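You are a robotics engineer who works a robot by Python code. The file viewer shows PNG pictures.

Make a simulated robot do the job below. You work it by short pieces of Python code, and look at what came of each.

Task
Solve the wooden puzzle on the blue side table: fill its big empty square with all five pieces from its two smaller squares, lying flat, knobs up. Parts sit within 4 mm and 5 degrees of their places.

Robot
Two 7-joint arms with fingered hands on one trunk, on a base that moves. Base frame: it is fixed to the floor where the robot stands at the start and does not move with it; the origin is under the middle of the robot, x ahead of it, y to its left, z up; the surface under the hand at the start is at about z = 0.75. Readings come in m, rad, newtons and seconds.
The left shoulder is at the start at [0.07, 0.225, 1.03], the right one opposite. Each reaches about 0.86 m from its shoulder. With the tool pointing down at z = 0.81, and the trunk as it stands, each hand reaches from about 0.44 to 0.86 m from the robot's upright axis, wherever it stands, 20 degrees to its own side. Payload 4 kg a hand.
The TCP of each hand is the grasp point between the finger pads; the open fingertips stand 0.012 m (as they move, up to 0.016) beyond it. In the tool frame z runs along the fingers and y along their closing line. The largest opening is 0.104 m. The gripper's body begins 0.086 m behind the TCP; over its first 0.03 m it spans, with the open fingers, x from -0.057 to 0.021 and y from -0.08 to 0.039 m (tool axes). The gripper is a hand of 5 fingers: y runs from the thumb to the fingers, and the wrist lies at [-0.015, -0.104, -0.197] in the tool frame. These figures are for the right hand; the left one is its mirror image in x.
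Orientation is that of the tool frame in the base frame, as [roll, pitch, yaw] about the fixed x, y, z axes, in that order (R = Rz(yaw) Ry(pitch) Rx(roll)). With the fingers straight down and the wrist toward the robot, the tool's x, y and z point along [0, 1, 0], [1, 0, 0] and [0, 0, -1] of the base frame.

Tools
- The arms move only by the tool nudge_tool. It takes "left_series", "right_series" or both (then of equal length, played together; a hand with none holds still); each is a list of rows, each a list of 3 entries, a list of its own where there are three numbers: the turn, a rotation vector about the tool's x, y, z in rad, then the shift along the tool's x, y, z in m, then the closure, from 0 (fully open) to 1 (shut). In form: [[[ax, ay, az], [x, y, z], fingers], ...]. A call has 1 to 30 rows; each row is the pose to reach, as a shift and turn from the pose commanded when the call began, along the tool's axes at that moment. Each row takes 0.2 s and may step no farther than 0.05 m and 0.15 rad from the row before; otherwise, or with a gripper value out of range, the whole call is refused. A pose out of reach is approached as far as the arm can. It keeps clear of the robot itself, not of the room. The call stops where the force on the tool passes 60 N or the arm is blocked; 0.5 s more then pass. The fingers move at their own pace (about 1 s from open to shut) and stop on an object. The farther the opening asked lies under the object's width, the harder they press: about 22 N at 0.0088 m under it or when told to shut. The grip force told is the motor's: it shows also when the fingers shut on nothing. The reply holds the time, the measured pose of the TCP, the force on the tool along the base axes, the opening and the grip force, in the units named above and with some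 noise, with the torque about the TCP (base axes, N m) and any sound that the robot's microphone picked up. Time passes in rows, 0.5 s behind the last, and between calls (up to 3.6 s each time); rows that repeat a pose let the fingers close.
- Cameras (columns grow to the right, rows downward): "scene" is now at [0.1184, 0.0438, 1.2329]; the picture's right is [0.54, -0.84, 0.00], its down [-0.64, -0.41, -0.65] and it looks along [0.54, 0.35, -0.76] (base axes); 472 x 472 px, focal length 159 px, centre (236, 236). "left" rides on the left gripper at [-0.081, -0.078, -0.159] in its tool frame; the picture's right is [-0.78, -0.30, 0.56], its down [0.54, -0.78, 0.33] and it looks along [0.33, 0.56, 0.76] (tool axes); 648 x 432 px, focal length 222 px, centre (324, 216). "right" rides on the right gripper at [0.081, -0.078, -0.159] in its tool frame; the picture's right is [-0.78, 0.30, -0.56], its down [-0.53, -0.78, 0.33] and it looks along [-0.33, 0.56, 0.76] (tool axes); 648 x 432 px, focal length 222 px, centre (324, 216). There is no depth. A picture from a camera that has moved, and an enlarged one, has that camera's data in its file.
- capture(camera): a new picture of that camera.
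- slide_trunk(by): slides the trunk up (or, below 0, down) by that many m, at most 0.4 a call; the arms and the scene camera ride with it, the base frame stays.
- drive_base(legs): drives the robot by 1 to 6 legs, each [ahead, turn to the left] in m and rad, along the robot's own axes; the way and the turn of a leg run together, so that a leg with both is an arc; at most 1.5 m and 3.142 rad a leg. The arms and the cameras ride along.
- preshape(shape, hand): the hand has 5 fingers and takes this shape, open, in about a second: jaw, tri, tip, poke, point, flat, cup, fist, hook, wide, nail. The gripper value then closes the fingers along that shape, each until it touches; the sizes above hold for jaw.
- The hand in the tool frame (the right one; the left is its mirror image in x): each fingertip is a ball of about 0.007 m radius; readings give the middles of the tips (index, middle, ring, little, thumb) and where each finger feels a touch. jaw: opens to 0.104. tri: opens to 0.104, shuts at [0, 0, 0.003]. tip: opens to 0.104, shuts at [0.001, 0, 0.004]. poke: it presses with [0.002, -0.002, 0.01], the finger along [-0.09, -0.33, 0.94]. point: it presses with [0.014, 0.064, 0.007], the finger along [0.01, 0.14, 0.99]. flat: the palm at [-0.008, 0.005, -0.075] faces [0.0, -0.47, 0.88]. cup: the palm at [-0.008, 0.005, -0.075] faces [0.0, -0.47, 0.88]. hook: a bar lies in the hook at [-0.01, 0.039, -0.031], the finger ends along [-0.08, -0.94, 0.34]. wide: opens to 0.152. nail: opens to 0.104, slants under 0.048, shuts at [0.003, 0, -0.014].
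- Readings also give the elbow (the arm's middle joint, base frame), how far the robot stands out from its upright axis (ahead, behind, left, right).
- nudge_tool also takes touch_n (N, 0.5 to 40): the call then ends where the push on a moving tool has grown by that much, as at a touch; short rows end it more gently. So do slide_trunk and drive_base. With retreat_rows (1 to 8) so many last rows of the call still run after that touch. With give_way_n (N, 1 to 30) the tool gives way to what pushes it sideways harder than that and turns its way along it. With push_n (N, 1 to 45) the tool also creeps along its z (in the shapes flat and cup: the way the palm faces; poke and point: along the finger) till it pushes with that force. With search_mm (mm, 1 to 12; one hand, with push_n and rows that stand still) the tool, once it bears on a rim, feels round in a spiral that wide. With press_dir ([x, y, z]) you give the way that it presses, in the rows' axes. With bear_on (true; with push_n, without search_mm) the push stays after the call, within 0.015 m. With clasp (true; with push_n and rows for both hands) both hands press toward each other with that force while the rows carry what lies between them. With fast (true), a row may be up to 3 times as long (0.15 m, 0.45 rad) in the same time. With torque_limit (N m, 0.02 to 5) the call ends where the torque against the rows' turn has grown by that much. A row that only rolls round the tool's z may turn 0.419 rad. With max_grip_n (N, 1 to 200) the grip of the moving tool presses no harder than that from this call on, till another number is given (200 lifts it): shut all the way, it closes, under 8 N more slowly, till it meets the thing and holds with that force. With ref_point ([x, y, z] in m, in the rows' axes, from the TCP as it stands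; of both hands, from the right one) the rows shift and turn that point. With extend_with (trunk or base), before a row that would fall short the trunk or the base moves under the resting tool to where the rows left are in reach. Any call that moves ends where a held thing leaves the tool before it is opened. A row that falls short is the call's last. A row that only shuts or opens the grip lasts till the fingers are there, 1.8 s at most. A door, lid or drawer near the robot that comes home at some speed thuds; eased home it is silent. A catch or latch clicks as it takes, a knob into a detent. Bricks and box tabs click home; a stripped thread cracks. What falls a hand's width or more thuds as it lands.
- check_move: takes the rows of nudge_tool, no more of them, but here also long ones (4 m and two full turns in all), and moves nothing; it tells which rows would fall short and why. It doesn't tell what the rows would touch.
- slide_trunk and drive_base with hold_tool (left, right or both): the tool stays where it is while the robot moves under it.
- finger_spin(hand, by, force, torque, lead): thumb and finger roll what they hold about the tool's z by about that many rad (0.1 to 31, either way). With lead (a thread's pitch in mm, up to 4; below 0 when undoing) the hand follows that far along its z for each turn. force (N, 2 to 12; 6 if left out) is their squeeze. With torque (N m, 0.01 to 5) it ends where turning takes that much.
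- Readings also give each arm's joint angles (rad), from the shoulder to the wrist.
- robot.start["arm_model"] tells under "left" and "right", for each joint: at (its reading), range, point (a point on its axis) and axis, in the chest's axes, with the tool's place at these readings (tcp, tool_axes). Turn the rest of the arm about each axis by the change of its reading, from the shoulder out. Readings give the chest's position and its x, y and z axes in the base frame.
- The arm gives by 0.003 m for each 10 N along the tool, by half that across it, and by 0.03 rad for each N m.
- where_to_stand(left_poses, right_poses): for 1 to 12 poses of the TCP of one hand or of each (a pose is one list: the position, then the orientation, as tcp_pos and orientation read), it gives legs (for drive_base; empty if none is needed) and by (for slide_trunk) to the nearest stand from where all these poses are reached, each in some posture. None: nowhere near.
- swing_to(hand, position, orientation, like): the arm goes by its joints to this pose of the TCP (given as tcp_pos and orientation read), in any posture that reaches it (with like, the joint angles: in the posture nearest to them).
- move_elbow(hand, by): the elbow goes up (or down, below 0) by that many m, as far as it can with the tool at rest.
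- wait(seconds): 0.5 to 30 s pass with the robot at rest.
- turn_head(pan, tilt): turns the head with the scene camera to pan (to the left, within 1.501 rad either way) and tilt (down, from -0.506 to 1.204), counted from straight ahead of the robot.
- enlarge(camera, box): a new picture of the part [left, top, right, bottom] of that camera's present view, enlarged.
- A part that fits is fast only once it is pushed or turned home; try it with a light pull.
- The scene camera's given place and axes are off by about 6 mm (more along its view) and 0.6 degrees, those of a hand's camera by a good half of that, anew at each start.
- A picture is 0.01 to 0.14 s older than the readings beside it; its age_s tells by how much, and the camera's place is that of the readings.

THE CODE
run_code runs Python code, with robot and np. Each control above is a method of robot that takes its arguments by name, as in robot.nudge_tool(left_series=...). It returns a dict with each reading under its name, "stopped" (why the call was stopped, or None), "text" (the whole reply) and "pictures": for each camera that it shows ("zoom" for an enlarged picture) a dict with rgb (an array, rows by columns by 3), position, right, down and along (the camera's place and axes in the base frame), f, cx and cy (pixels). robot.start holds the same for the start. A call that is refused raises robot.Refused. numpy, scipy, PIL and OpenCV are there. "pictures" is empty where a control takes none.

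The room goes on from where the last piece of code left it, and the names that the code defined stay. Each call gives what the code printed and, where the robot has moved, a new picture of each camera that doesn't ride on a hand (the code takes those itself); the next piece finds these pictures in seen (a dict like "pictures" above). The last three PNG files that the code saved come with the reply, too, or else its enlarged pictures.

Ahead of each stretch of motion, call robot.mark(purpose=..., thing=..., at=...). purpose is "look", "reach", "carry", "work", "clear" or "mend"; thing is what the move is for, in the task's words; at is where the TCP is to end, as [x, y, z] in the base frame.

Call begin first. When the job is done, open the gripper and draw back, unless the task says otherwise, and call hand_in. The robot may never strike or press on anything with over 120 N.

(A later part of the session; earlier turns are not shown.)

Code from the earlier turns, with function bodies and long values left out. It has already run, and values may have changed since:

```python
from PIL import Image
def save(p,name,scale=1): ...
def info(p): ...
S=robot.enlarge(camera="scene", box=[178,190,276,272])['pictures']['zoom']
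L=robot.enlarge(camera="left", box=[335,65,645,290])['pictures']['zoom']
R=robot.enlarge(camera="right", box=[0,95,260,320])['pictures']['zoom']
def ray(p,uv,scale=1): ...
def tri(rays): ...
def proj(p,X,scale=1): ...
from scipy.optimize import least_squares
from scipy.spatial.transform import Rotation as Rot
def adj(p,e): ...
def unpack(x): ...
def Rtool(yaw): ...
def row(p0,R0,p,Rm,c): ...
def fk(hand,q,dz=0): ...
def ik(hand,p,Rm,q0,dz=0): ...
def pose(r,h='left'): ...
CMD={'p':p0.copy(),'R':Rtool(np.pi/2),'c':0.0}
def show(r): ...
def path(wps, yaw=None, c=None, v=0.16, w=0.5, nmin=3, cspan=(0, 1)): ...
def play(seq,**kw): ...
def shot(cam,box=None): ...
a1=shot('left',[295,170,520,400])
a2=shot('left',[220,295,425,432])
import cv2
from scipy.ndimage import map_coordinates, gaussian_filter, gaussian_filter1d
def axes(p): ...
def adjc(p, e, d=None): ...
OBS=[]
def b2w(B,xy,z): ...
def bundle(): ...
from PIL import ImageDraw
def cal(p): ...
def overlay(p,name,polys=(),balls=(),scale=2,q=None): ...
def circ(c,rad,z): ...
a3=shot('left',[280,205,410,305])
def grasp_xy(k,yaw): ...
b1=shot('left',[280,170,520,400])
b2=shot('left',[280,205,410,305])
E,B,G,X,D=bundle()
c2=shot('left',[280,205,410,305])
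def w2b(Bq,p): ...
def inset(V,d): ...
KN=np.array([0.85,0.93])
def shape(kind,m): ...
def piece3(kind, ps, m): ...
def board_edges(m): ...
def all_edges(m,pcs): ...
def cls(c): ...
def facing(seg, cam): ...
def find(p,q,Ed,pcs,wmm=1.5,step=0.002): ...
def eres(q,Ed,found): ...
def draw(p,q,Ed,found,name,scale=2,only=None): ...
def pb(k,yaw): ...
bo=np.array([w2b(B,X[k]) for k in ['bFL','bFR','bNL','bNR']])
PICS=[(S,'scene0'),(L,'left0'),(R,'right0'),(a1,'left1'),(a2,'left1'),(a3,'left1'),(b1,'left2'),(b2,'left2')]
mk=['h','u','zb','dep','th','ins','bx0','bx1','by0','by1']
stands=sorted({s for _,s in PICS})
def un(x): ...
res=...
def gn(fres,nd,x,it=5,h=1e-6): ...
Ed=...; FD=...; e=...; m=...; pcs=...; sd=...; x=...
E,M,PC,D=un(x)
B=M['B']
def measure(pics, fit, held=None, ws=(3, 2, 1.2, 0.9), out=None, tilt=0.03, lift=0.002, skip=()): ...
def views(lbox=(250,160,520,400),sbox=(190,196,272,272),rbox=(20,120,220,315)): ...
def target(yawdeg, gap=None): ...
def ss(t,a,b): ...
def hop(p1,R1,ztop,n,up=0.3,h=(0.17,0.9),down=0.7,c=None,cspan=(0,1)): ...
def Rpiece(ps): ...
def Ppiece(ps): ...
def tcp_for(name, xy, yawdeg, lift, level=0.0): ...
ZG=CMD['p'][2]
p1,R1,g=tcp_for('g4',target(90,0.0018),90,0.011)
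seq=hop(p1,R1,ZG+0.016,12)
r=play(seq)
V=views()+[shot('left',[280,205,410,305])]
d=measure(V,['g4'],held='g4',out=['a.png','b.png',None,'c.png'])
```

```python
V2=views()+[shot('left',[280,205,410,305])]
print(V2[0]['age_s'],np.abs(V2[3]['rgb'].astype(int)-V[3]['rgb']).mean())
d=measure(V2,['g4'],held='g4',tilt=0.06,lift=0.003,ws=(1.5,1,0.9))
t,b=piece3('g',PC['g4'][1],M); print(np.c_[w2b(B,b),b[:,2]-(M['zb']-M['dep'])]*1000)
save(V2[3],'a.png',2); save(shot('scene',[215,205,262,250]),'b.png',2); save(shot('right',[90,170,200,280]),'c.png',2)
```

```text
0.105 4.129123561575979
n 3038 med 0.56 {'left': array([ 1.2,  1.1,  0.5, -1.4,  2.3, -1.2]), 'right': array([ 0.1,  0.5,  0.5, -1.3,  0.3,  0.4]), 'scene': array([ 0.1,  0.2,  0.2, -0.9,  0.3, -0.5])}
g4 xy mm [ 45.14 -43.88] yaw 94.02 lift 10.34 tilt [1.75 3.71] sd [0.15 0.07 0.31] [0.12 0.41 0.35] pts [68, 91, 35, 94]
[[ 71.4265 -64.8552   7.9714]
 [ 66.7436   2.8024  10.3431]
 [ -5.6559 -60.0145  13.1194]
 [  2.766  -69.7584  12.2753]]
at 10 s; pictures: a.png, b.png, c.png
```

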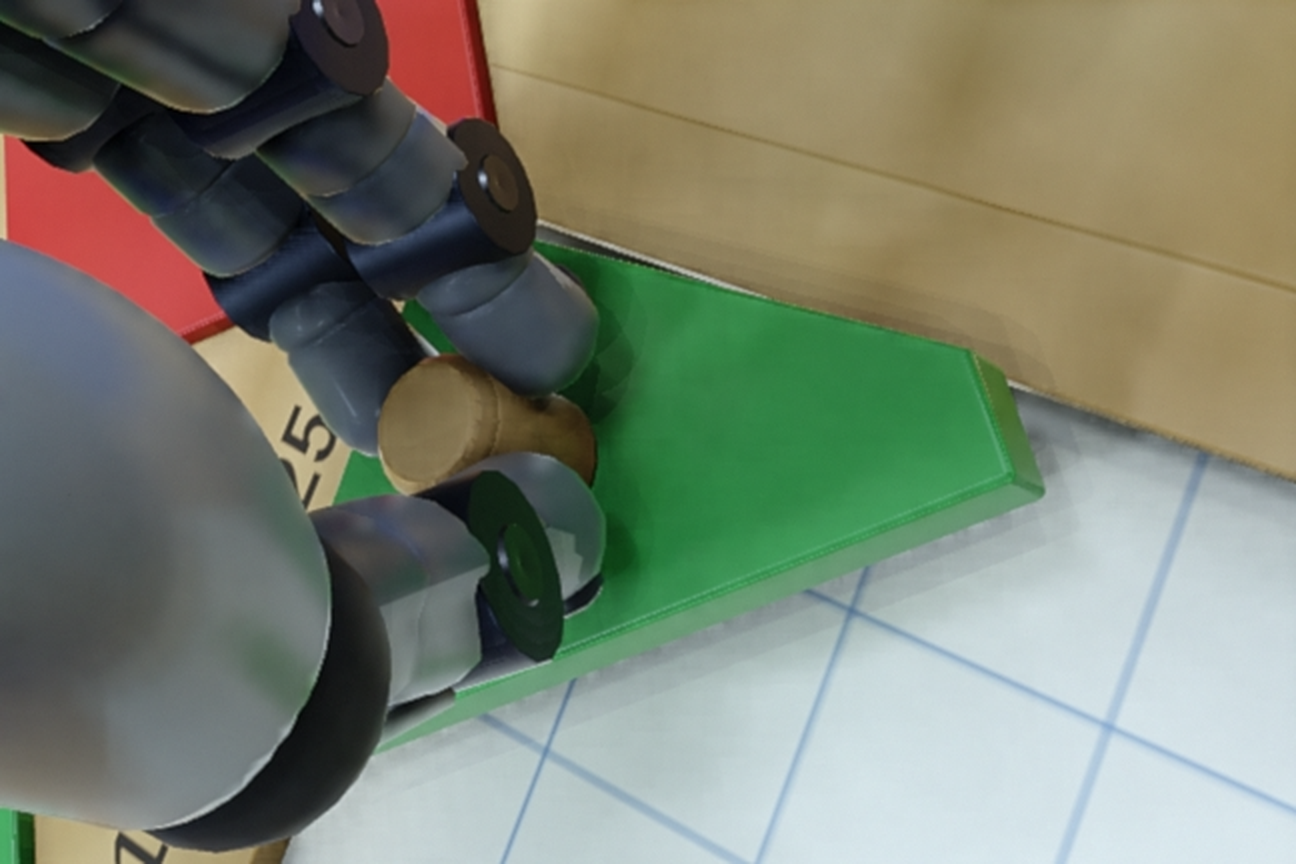

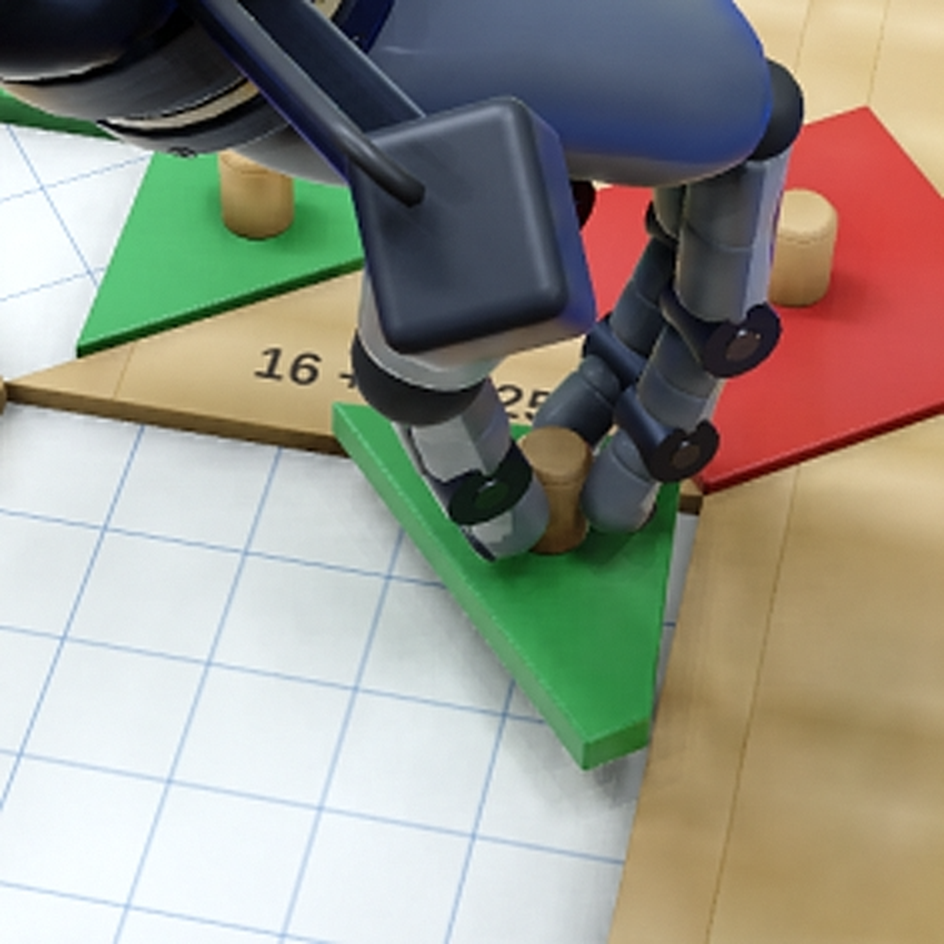

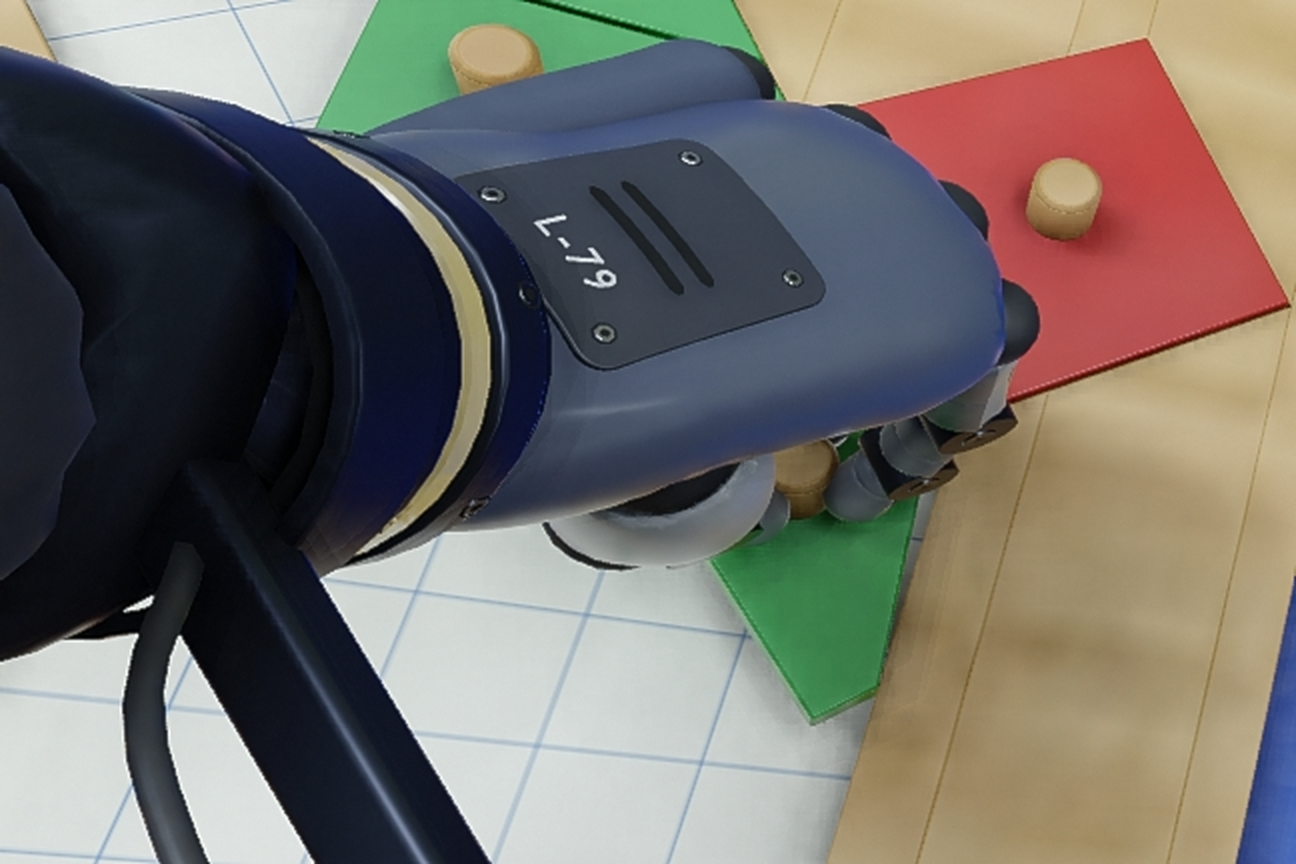

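```python
def lower(name,xy,yawdeg,level=0.9,lift=0.0,n=6,touch=4,hspan=0.5,zspan=0.25):
    p1,R1,g=tcp_for(name,xy,yawdeg,lift,level)
    robot.mark(purpose="carry",thing=THING[name],at=list(map(float,p1)))
    p0_,R0_=CMD['p'],CMD['R']; rv=Rot.from_matrix(R0_.T@R1).as_rotvec(); seq=[]
    for i in range(1,n+1):
        t=i/n;u=ss(t,0,hspan); p=p0_+(p1-p0_)*u; p[2]=p0_[2]+(p1[2]-p0_[2])*ss(t,zspan,1)
        seq.append((p,R0_@Rot.from_rotvec(rv*u).as_matrix(),CMD['c']))
    r=play(seq,touch_n=touch); print(p1); show(r); PC[name]=(PC[name][0],g); return r
THING={'g4':'loose green piece','g3':'second green piece','g2':'third green piece','g1':'fourth green piece','r':'red square piece'}
r=lower('g4',target(90,0.0016),90,n=7)
def corners(name):
    t,b=piece3(*PC[name],M); print((np.c_[w2b(B,b),b[:,2]-(M['zb']-M['dep'])]*1000).round(1))
V=views()+[shot('left',[280,205,410,305])]
d=measure(V,['g4'],held='g4',out=['a.png','b.png',None,'c.png']); corners('g4')
```

```text
[0.4608 0.2248 0.7893]
stopped None
  t 12.0
  left_tcp_pos [0.4611, 0.2254, 0.7882]
  left_orientation [3.081, -0.019, 1.11]
  left_wrist_force [-0.7, 0.9, -0.6]
  left_moment [0.01, -0.03, -0.01]
  left_grip_width 0.007
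  left_gripper_force 10.2
  left_shape tri
  left_fingertips [[-0.0093, 0.008, 0.0031], [0.0087, 0.0117, 0.0038], [0.0256, -0.0035, -0.0663], [0.0371, -0.0046, -0.0712], [-0.0005, -0.0107, 0.0028]]
  left_touch [[-0.0055, 0.0057, 0.0029], [0.0053, 0.0086, 0.0046], None, None, [0.0014, -0.0059, 0.0032]]
  left_joint angles [-0.869, 2.037, 0.569, 2.29, 0.881, -0.611, 1.038]
  left_elbow [0.203, 0.5149, 1.1163]
  chest position [-0.0, -0.0006, 1.028]
n 2834 med 0.48 {'left': array([ 0. ,  1. ,  0.3, -1.6,  0.7, -0.5]), 'right': array([ 0.1,  0.6,  0.4, -1.1,  0.6,  0.3]), 'scene': array([-0. ,  0.3,  0. , -0.9,  0.1, -0.5])}
g4 xy mm [ 42.44 -45.62] yaw 88.54 lift 1.66 tilt [0.97 0.17] sd [0.13 0.06 0.24] [0.11 0.42 0.24] pts [88, 60, 26, 93]
[[ 67.1 -69.2   1.2]
 [ 68.9  -1.4   2.3]
 [ -9.3 -56.9   1.6]
 [ -1.8 -67.5   1.4]]
at 12 s; pictures: scene, a.png, b.png, c.png
```

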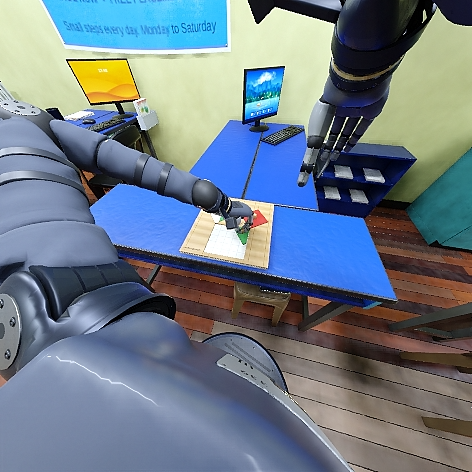

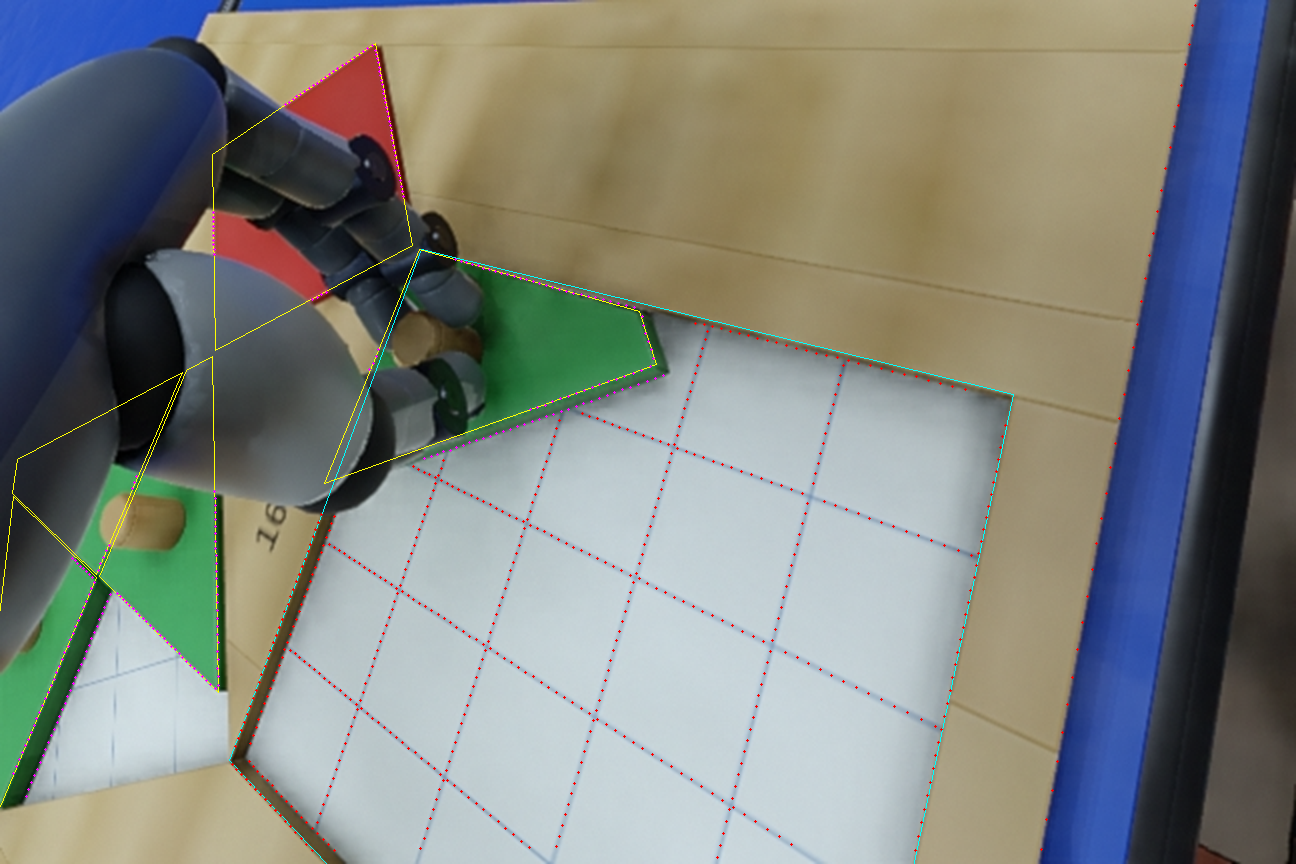

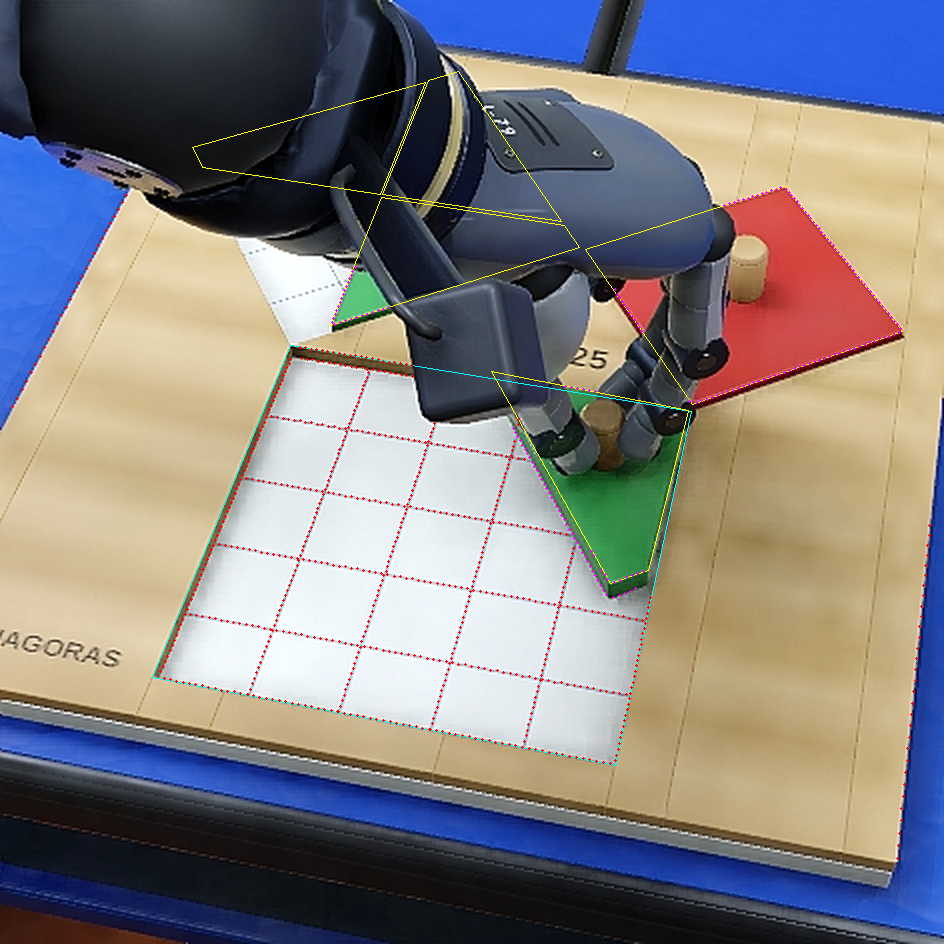

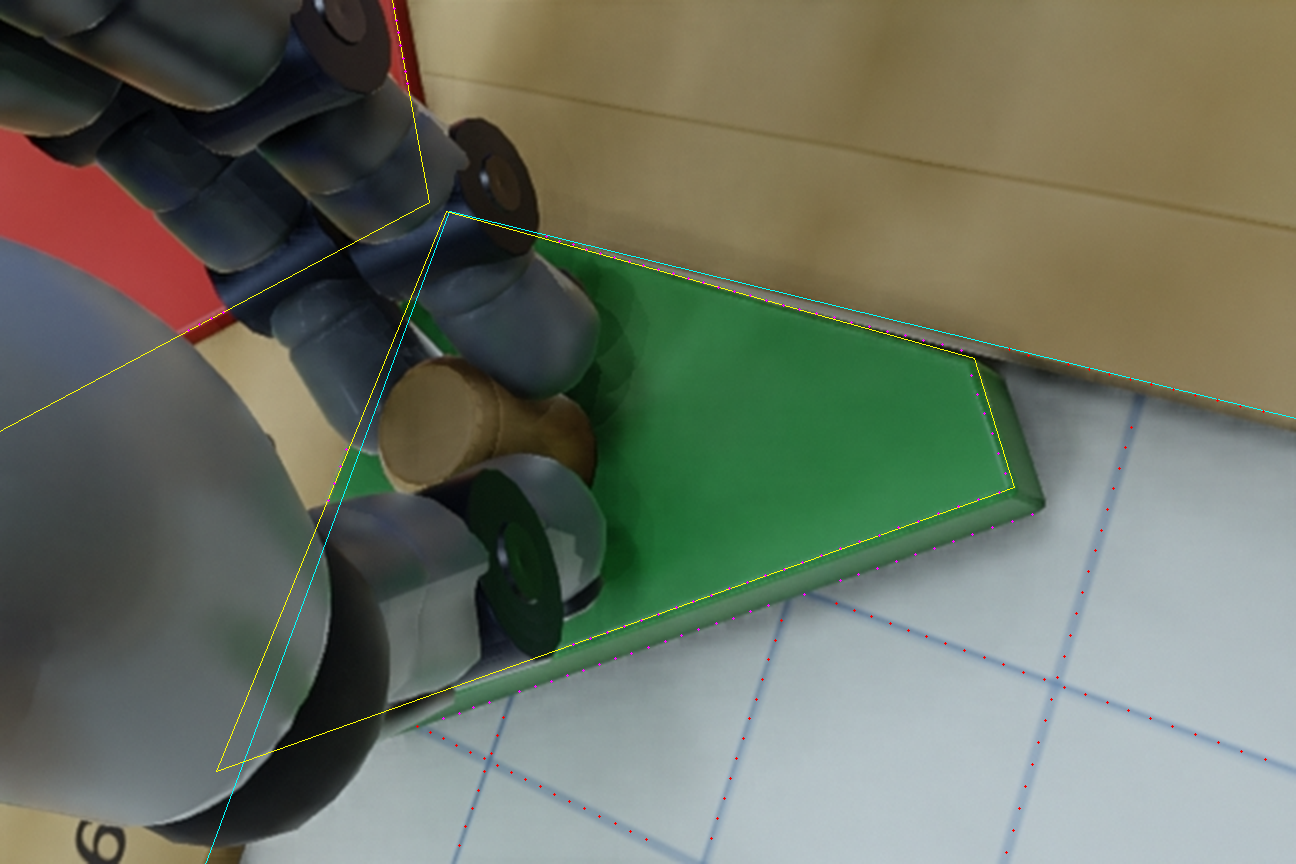

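```python
r=lower('g4',target(90,0.0006),89.8,level=0,lift=0.0,n=3,touch=3,hspan=0.8,zspan=0.0)
V=views()+[shot('left',[280,205,410,305])]
d=measure(V,['g4'],held='g4',out=[None,'b.png',None,'c.png']); corners('g4')
```

```text
[0.4627 0.2246 0.7876]
stopped stopped in row 3 (left hand): the force on the tool changed by as much as was asked; the commanded pose now lies on the row's line, as far along as the tool got
  t 13.5
  left_tcp_pos [0.4619, 0.2243, 0.7881]
  left_orientation [3.079, -0.019, 1.128]
  left_wrist_force [-0.2, -0.1, 0.8]
  left_moment [0.01, 0.02, 0.03]
  left_grip_width 0.0069
  left_gripper_force 12.2
  left_shape tri
  left_fingertips [[-0.0092, 0.0085, 0.0041], [0.0095, 0.0115, 0.0044], [0.0256, -0.0035, -0.0663], [0.0371, -0.0046, -0.0712], [-0.0008, -0.0092, 0.0029]]
  left_touch [[-0.0045, 0.0049, 0.0034], [0.0065, 0.0079, 0.0028], None, None, [0.001, -0.0057, 0.0029]]
  left_joint angles [-0.885, 2.042, 0.581, 2.288, 0.864, -0.625, 1.07]
  left_elbow [0.2037, 0.5099, 1.1168]
  chest position [-0.0002, -0.0007, 1.028]
n 2830 med 0.43 {'left': array([ 1.4, -0. ,  0.1, -0.9,  1.5,  0.1]), 'right': array([ 0.3,  0.3,  0.4, -0.9,  0.8,  0.3]), 'scene': array([ 0.1,  0.3,  0. , -0.9,  0.2, -0.5])}
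g4 xy mm [ 43.43 -46.06] yaw 88.98 lift 0.01 tilt [1.65 0.92] sd [0.13 0.06 0.25] [0.11 0.44 0.25] pts [92, 77, 24, 96]
[[ 68.2 -69.3  -1.1]
 [ 69.4  -1.5   0.9]
 [ -8.3 -57.7   0.5]
 [ -0.7 -68.1   0.1]]
at 14 s; pictures: scene, b.png, c.png
```

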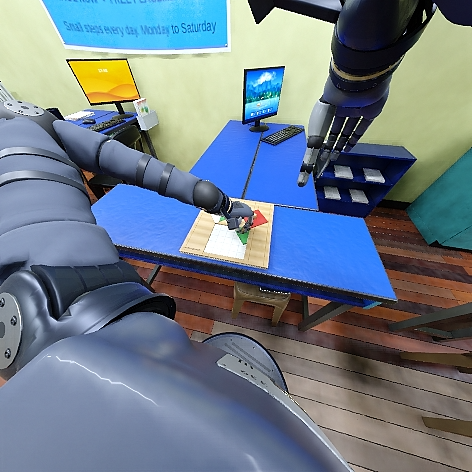

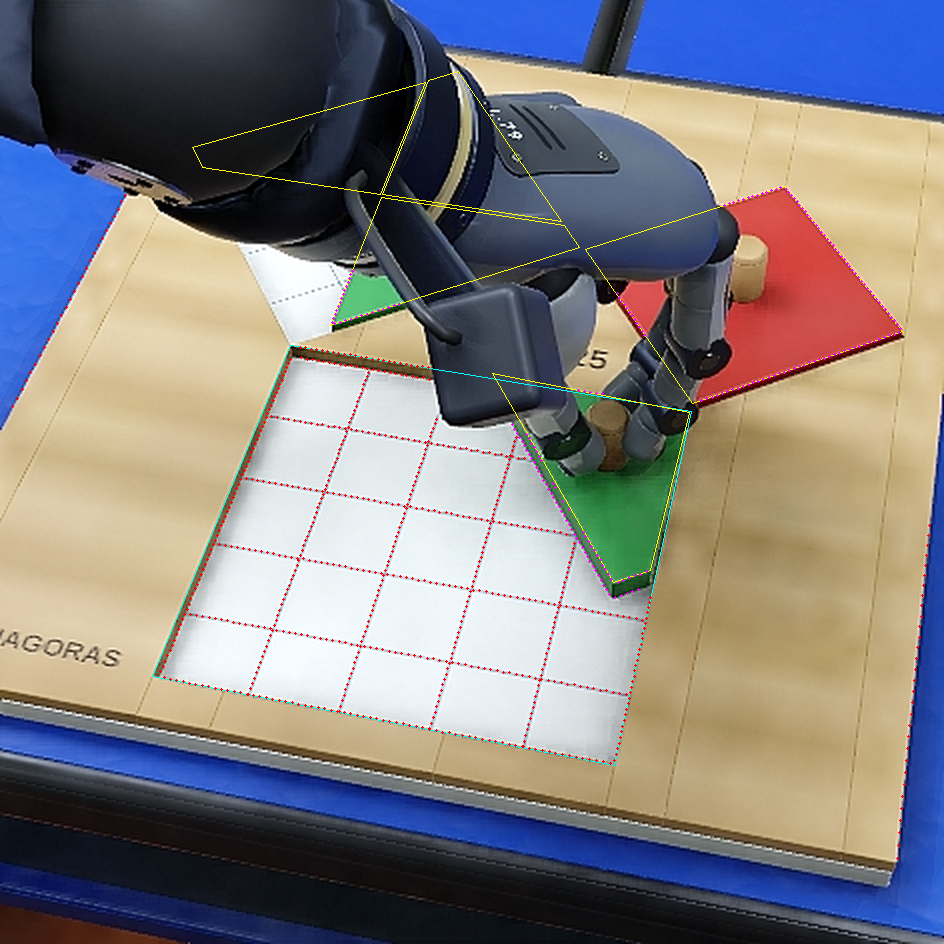

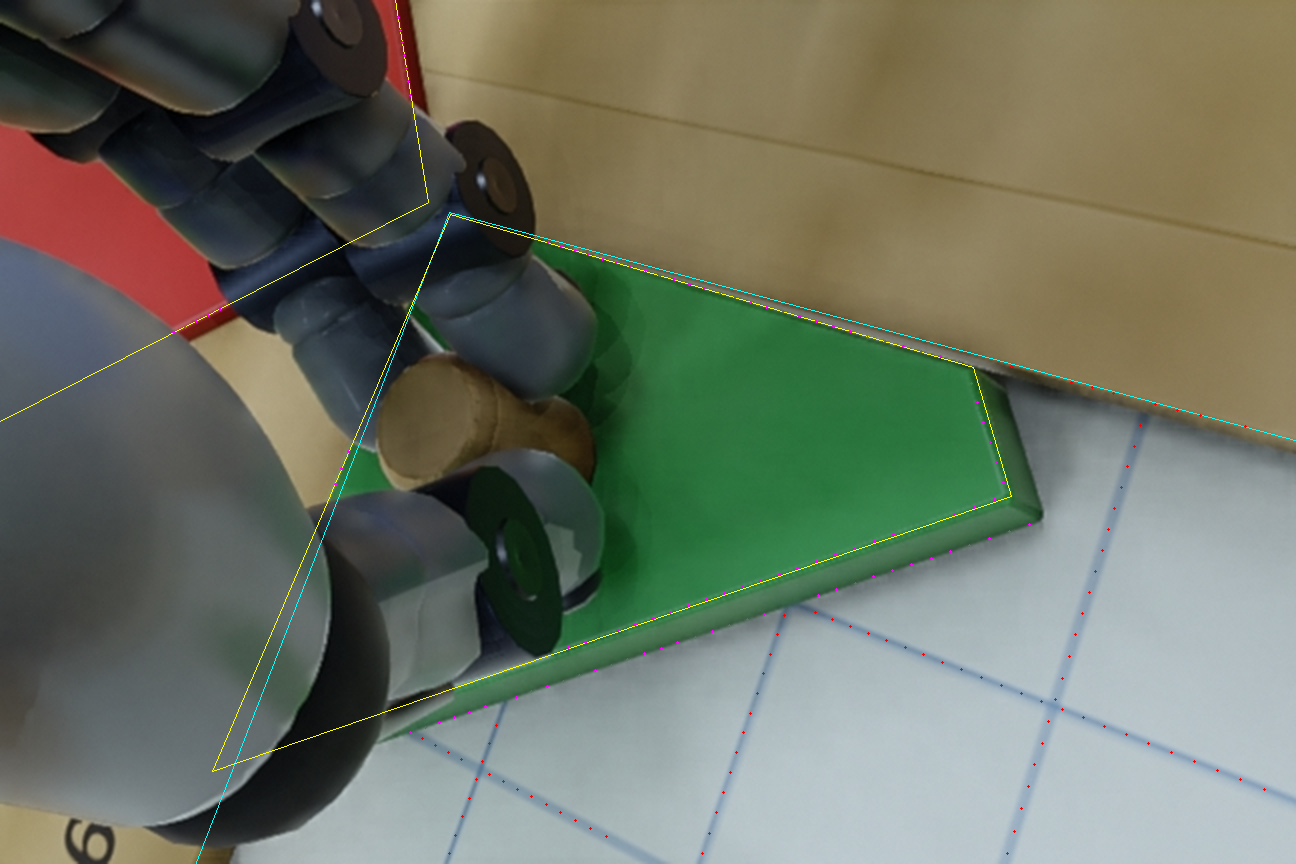

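```python
KB={}
for k,n in [('k1','g1'),('k2','g2'),('k3','g3'),('kr','r'),('k4','g4')]:
    x_,e_=tri([ray(adjc(p,E[p['cam']],D[s]),np.array(ob[k])+0.5,2) for p,s,ob in OBS if k in ob]); KB[n]=x_
    ps=PC[n][1]; print(n,x_,np.max(e_).round(4),(Rot.from_euler('z',-ps[2]).as_matrix()[:2,:2]@(w2b(B,x_)-ps[:2])*1000).round(1))
def go_next(prev,name,yaw=25,zg=0.7878,ztop=0.818,n=12,copen=0.71,off=(0,0)):
    robot.mark(purpose="clear",thing=THING[prev],at=[float(CMD['p'][0]),float(CMD['p'][1]),ztop])
    r=play([(CMD['p'],CMD['R'],copen)])
    g=np.r_[grasp_xy(KB[name],yaw)+off,zg]
    robot.mark(purpose="reach",thing=THING[name],at=list(map(float,g)))
    r=play(hop(g,Rtool(np.radians(yaw)),ztop,n,up=0.33,h=(0.2,0.78),down=0.66)); print(g); show(r); return r
r=go_next('g4','g3',n=14)
V=views()
PC['g4'][1][3:]=0
d=measure(V,['g4','g3'],out=['a.png','b.png']); corners('g4')
def knobcheck(name,r,d,fn='c.png'):
    pt,Rt=pose(r); kn=KB[name]-d['left'][:3]
    print('knob top in tool frame mm',(Rt.T@(kn-pt)*1000).round(1))
    p=shot('left',[280,205,410,305]); q=adjc(p,E['left'],d['left']); tips=pt+d['left'][:3]+np.array(r['left_fingertips'])@Rt.T
    overlay(p,fn,[(circ(KB[name],0.0075,KB[name][2]),'red'),(circ(KB[name],0.0075,M['zb']-M['dep']+M['th']),'yellow')],[(t,0.007,'red') for t in tips[[0,1,4]]],q=q)
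knobcheck('g3',r,d)
```

```text
g1 [0.5413 0.3934 0.7918] 0.0009 [-1.5  0.8]
g2 [0.562  0.3475 0.7904] 0.0007 [ 0.3 -0. ]
g3 [0.5148 0.3274 0.7908] 0.001 [1.  0.9]
r [0.555  0.2247 0.7921] 0.0002 [-1.4  1.4]
g4 [0.4293 0.2348 0.7915] 0.0006 [19.1 31.5]
[0.5144 0.3283 0.7878]
stopped None
  t 18.3
  left_tcp_pos [0.5145, 0.3289, 0.7862]
  left_orientation [-3.14, 0.003, 0.436]
  left_wrist_force [-0.2, 0.3, 0.2]
  left_moment [0.02, 0.03, -0.02]
  left_grip_width 0.0292
  left_gripper_force 0.2
  left_shape tri
  left_fingertips [[-0.0087, 0.0211, 0.004], [0.008, 0.0225, 0.0042], [0.0241, -0.0072, -0.0552], [0.0374, -0.0081, -0.0615], [-0.0003, -0.0226, 0.0026]]
  left_joint angles [-1.012, 2.014, 0.681, 1.649, 2.41, -0.792, -1.115]
  left_elbow [0.2071, 0.5146, 1.0967]
  chest position [-0.0, -0.0007, 1.0285]
n 2973 med 0.48 {'left': array([-1.8, -1.1, -0.5, -0. , -0.1,  0.5]), 'right': array([ 0. ,  0.1,  0.6, -0.2,  0.8, -0.1]), 'scene': array([-0.2,  0.3,  0.2, -1.1, -0.2, -0.2])}
g4 xy mm [ 43.85 -45.4 ] yaw 88.81 lift 0.0 tilt [0. 0.] sd [0.08 0.07 0.  ] [0.08 0.   0.  ] pts [63, 137, 84]
g3 xy mm [124.97  32.84] yaw 179.95 lift -0.0 tilt [ 0. -0.] sd [0.11 0.08 0.  ] [0.14 0.   0.  ] pts [24, 74, 66]
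[[ 68.7 -69.    0. ]
 [ 70.1  -1.2   0. ]
 [ -7.8 -57.1   0. ]
 [ -0.3 -67.6   0. ]]
knob top in tool frame mm [ 1.7  1.3 -5. ]
at 18 s; pictures: scene, a.png, b.png, c.png
```

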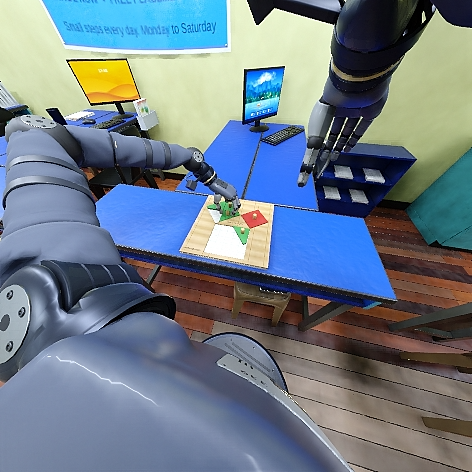

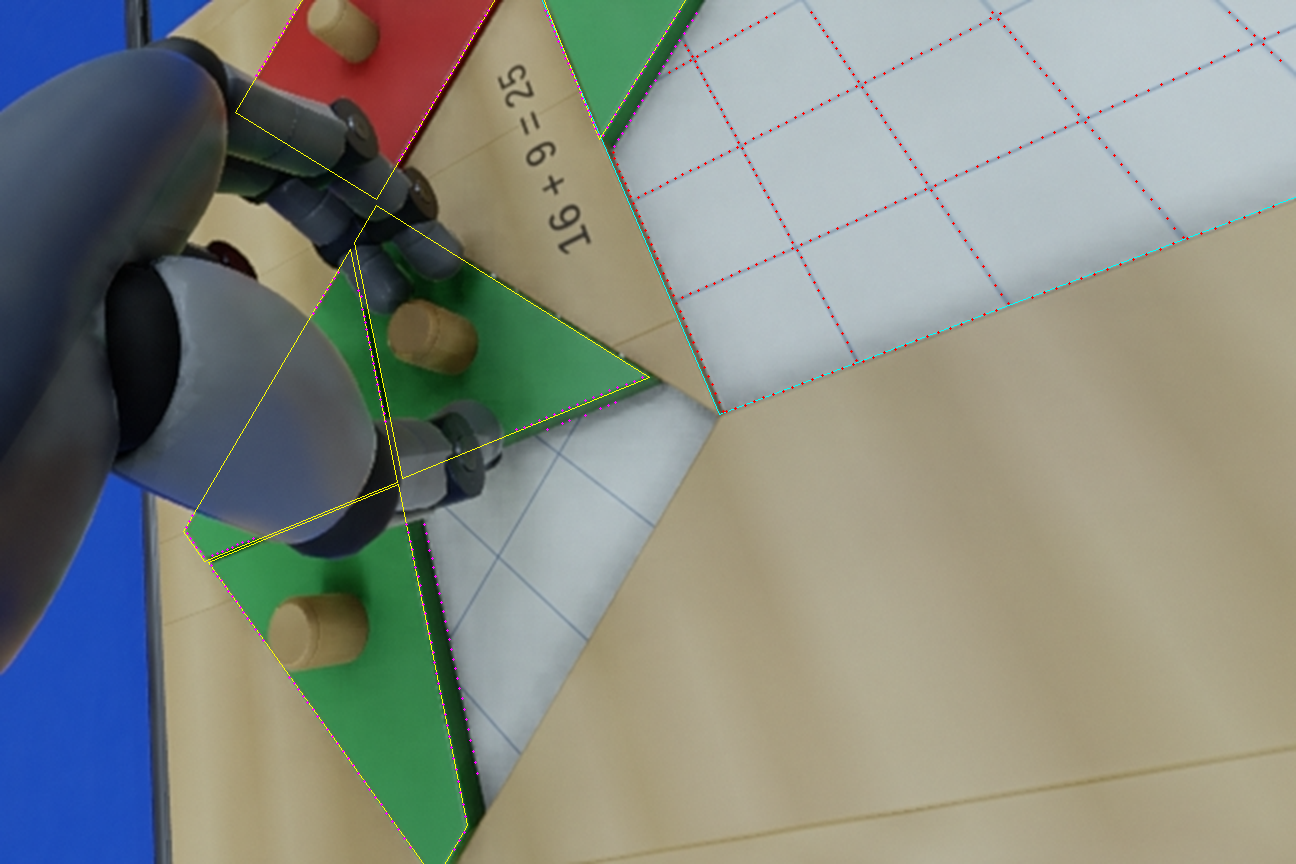

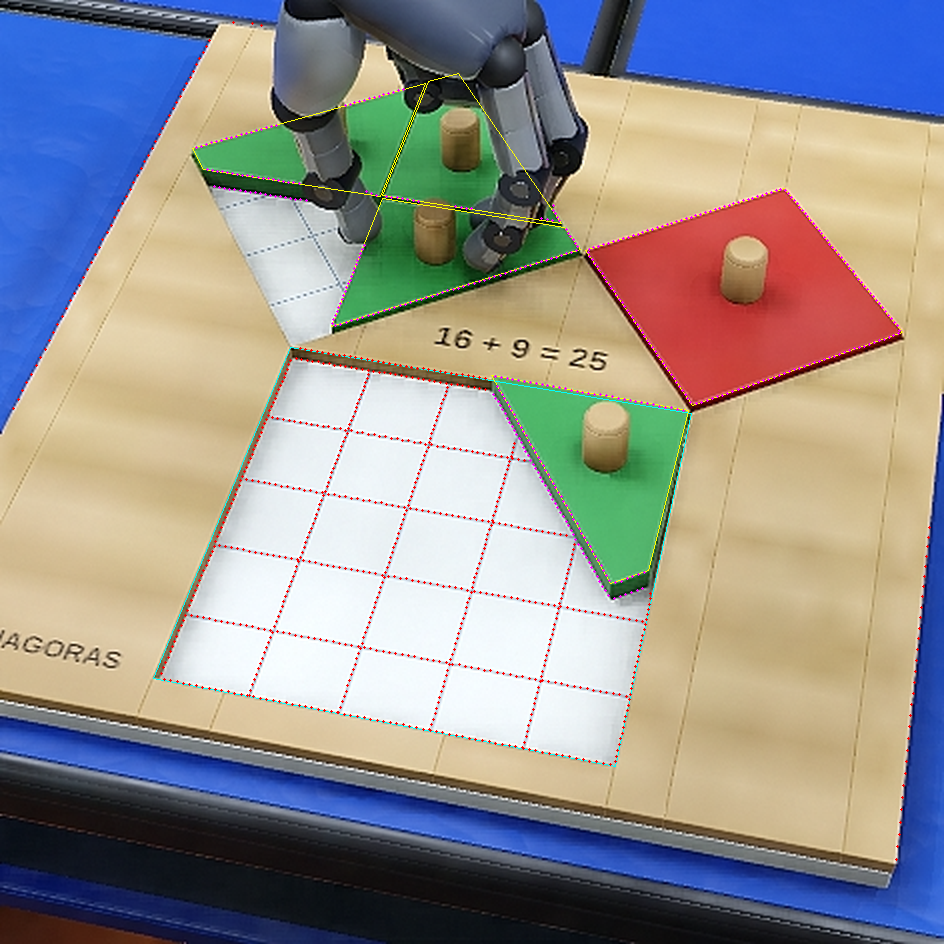

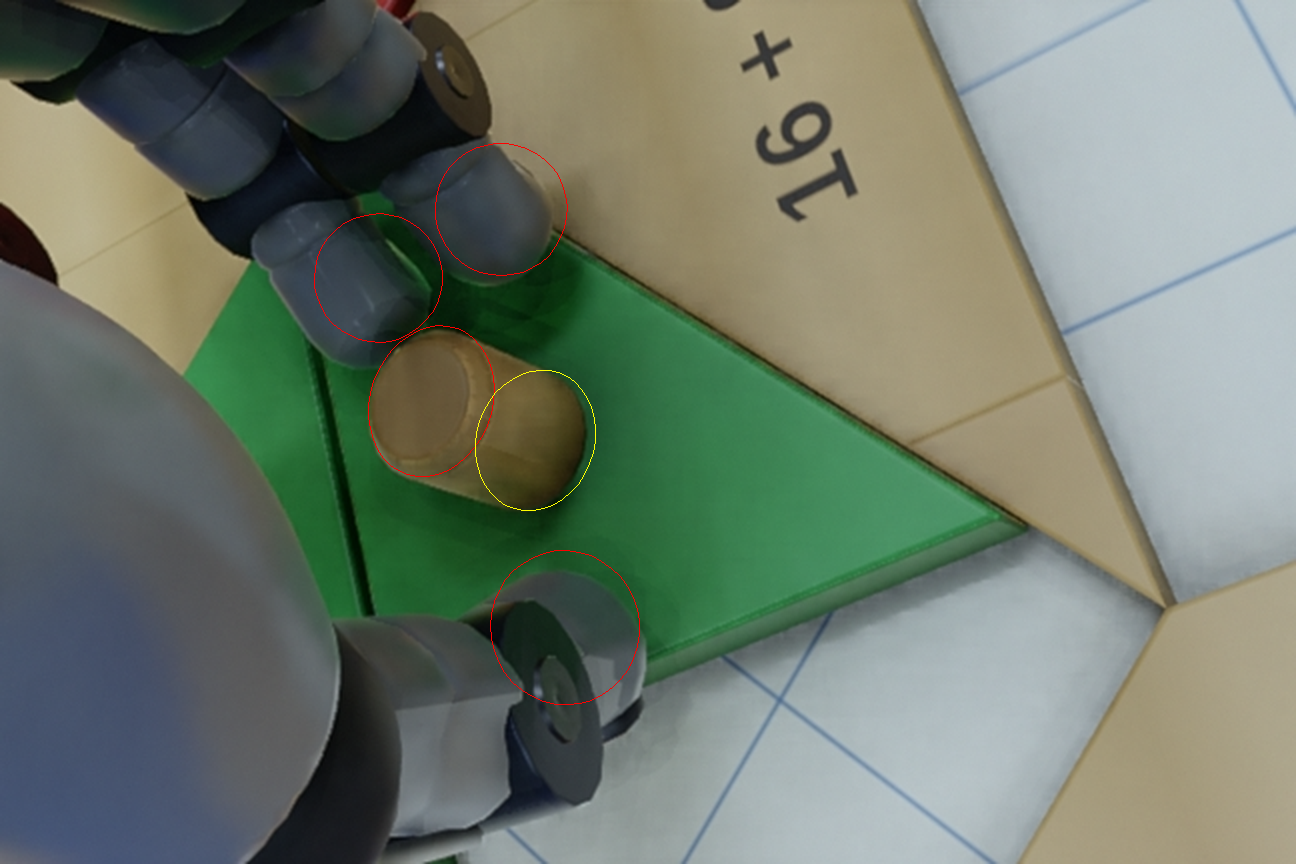

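```python
def close_on(name,dx,dy,dz=0.0):
    p=CMD['p']+CMD['R']@np.array([dx,dy,dz])
    robot.mark(purpose="reach",thing=THING[name],at=list(map(float,p)))
    r=play([(p,CMD['R'],0.76),(p,CMD['R'],1.0),(p,CMD['R'],1.0),(p,CMD['R'],1.0)],max_grip_n=12); show(r); return r
r=close_on('g3',0.0013,0.0018,-0.0005)
V=views()+[shot('left',[280,205,410,305])]
d=measure(V,['g3'],held='g3',out=[None,'b.png',None,'c.png'])
```

```text
stopped None
  t 20.3
  left_tcp_pos [0.5169, 0.3267, 0.7867]
  left_orientation [-3.14, 0.001, 0.436]
  left_wrist_force [-0.2, -0.5, 0.8]
  left_mean force [0.0, 0.22, 0.33]
  left_moment [-0.04, -0.01, 0.03]
  left_grip_width 0.006
  left_gripper_force 8.5
  left_shape tri
  left_fingertips [[-0.0086, 0.0107, 0.0041], [0.0089, 0.0092, 0.0037], [0.0258, -0.0074, -0.0604], [0.0343, -0.0072, -0.0664], [-0.0016, -0.0112, 0.0039]]
  left_touch [[-0.0065, 0.0072, 0.0051], [0.0053, 0.0063, 0.0053], None, None, [0.0004, -0.006, 0.0035]]
  left_joint angles [-1.014, 2.019, 0.684, 1.646, 2.412, -0.791, -1.114]
  left_elbow [0.2103, 0.5186, 1.0967]
  chest position [-0.0, -0.0005, 1.0285]
n 3181 med 0.44 {'left': array([-1. , -2. , -1.5,  1. , -3. ,  1.1]), 'right': array([-0. , -0. ,  0.5, -0.2,  0.3, -0.1]), 'scene': array([ 0. ,  0.2,  0.1, -1. ,  0.1, -0.3])}
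g3 xy mm [125.13  33.41] yaw 180.44 lift 0.4 tilt [ 3.07 -2.53] sd [0.2  0.06 0.19] [0.12 0.43 0.46] pts [46, 79, 72, 40]
at 20 s; pictures: scene, b.png, c.png
```

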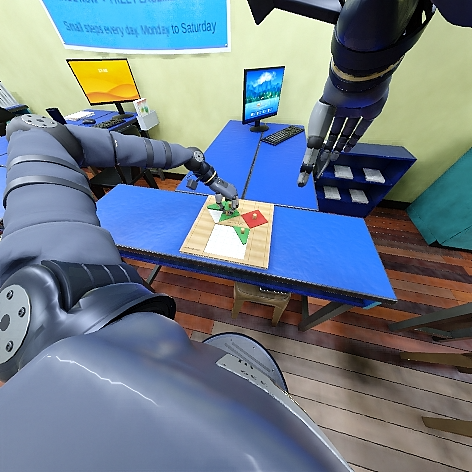

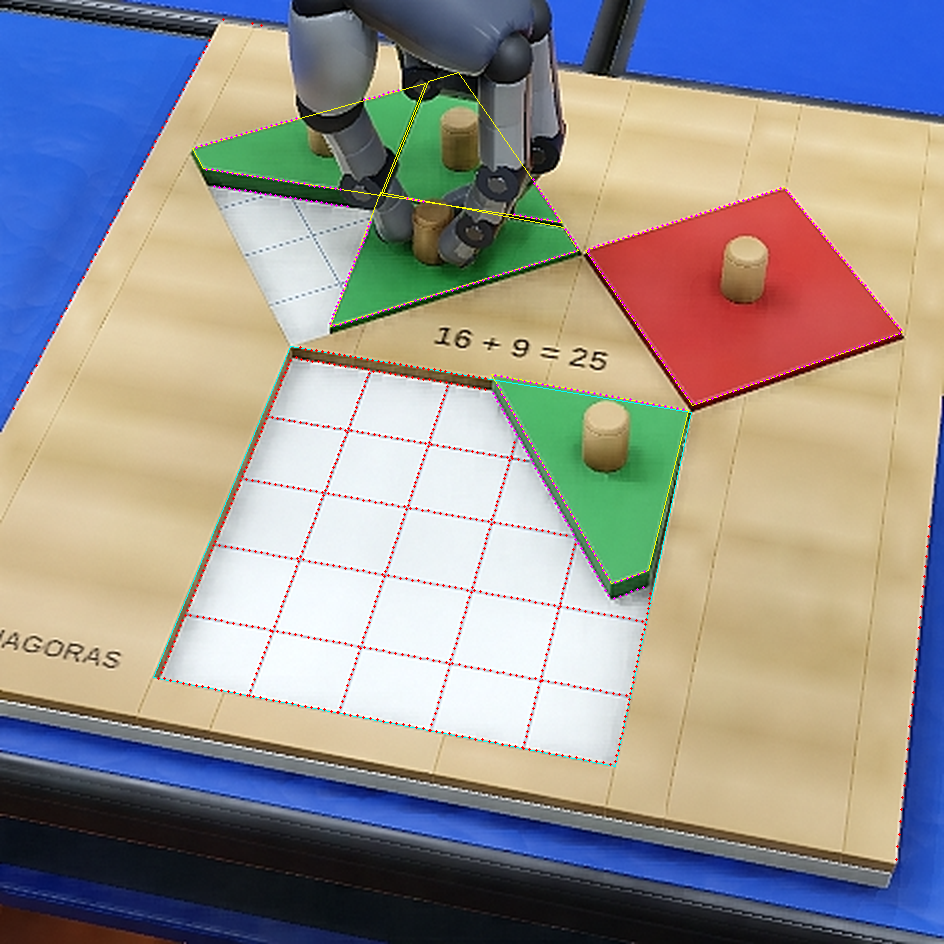

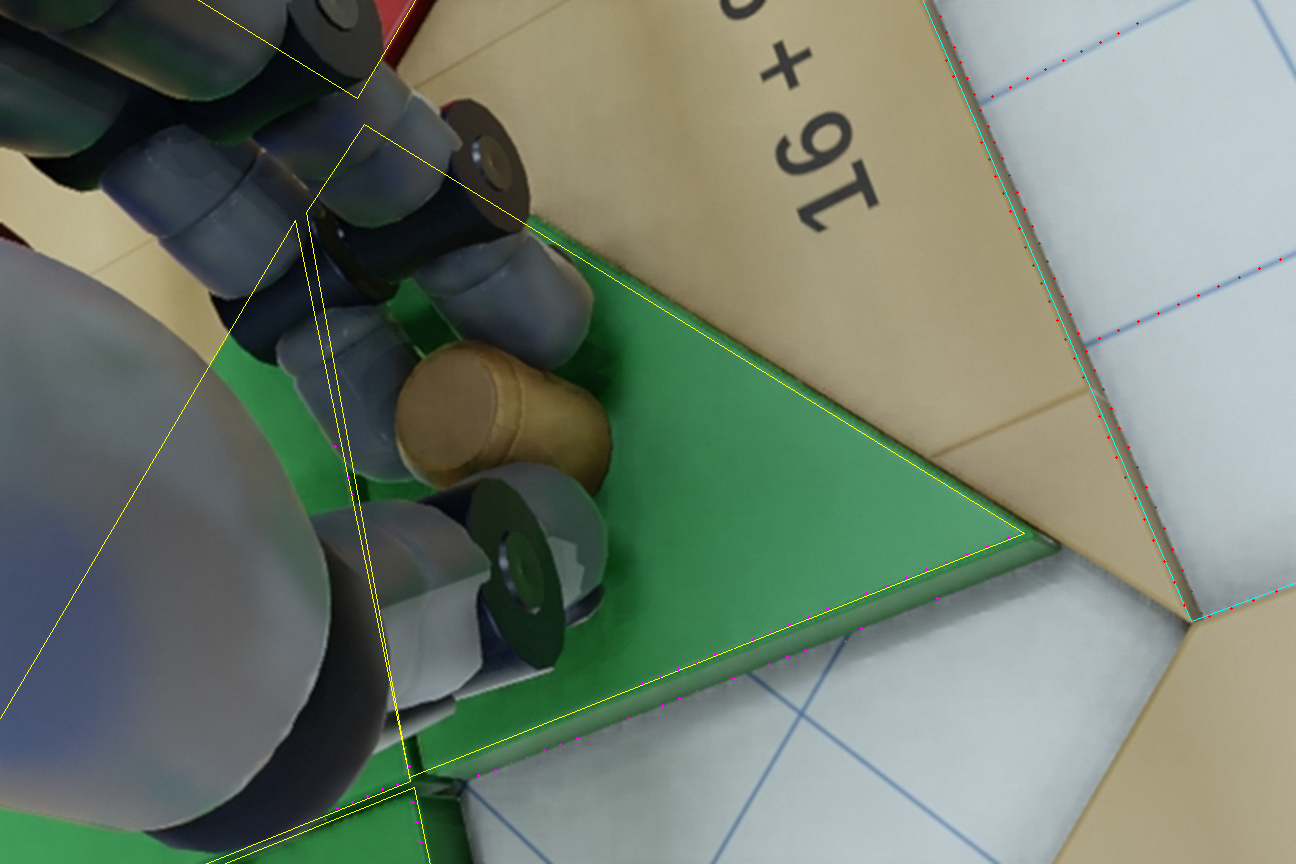

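```python
def poly2(name,xy=None,yaw=None):
    kind,ps=PC[name]; xy=ps[:2] if xy is None else xy; yaw=ps[2] if yaw is None else np.radians(yaw)
    return shape(kind,M)@Rot.from_euler('z',yaw).as_matrix()[:2,:2].T+xy
def sep(A,Bp):
    best=-1
    for P_,Q in((A,Bp),(Bp,A)):
        for i in range(4):
            e=P_[(i+1)%4]-P_[i]; n=np.array([e[1],-e[0]])/np.linalg.norm(e); best=max(best,((Q-P_[i])@n).min())
    return best
def gaps(name,xy=None,yaw=None,others=()):
    A=poly2(name,xy,yaw); return np.array([M['h']-np.abs(A[:,0]).max(),M['h']-np.abs(A[:,1]).max()]+[sep(A,poly2(o)) for o in others])
def roomy(name,nom,yaw,others,cap=0.0018):
    best=None
    for dx in np.arange(-0.004,0.0041,0.0002):
        for dy in np.arange(-0.004,0.0041,0.0002):
            gp=gaps(name,nom+[dx,dy],yaw,others); s=min(gp.min(),cap)-0.02*np.hypot(dx,dy)
            if best is None or s>best[0]: best=(s,nom+[dx,dy],gp)
    print('entry',best[1]*1000,'gaps',best[2]*1000); return best[1]
def carry(name,xy,yaw,n,lift=0.013,top=0.019,up=0.33,h=(0.2,0.92)):
    ps=PC[name][1].copy(); ps[3:]=0; PC[name]=(PC[name][0],ps)
    p1,R1,g=tcp_for(name,xy,yaw,lift); z0=CMD['p'][2]
    robot.mark(purpose="carry",thing=THING[name],at=[float(p1[0]),float(p1[1]),float(z0)])
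    r=play(hop(p1,R1,z0+top,n,up=up,h=h)); print(p1); show(r); PC[name]=(PC[name][0],g); return r
xy3=roomy('g3',target(180),180,['g4'])
r=carry('g3',xy3,180,12)
V=views()+[shot('left',[280,205,410,305])]
d=measure(V,['g3'],held='g3',tilt=0.06,lift=0.003,ws=(4,3,2,1.2,0.9),out=['a.png','b.png',None,'c.png']); corners('g3')
```

```text
entry [43.8066 42.7641] gaps [3.1393 1.9393 1.8333]
[0.4366 0.3087 0.8013]
stopped None
  t 23.1
  left_tcp_pos [0.4358, 0.309, 0.8007]
  left_orientation [-3.14, 0.001, 0.436]
  left_wrist_force [0.7, -0.6, 0.7]
  left_moment [0.01, -0.02, -0.02]
  left_grip_width 0.0064
  left_gripper_force 7.7
  left_shape tri
  left_fingertips [[-0.0086, 0.0107, 0.0041], [0.0089, 0.0092, 0.0037], [0.0247, -0.0053, -0.0648], [0.0373, -0.0051, -0.0704], [-0.0001, -0.0105, 0.0031]]
  left_touch [[-0.0057, 0.0065, 0.0043], [0.005, 0.0059, 0.0041], None, None, [0.0, -0.0055, 0.0028]]
  left_joint angles [-0.737, 1.792, 0.531, 1.981, 2.128, -0.813, -0.852]
  left_elbow [0.1386, 0.5442, 1.0787]
  chest position [-0.0, -0.0006, 1.0285]
n 3176 med 0.51 {'left': array([-0.4, -0.1, -0.3, -0.1,  1.2,  1.5]), 'right': array([ 0.2,  0.6,  0.5, -1.4,  0.6,  0.3]), 'scene': array([-0.1,  0.1, -0.1, -0.5, -0.2, -0.4])}
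g3 xy mm [43.12 41.71] yaw 177.15 lift 14.15 tilt [ 3.17 -0.95] sd [0.1  0.06 0.17] [0.09 0.26 0.35] pts [51, 100, 69, 67]
[[67.6 66.3 15.9]
 [-0.2 69.7 15. ]
 [53.5 -9.7 11.5]
 [64.2 -2.5 12. ]]
at 23 s; pictures: scene, a.png, b.png, c.png
```

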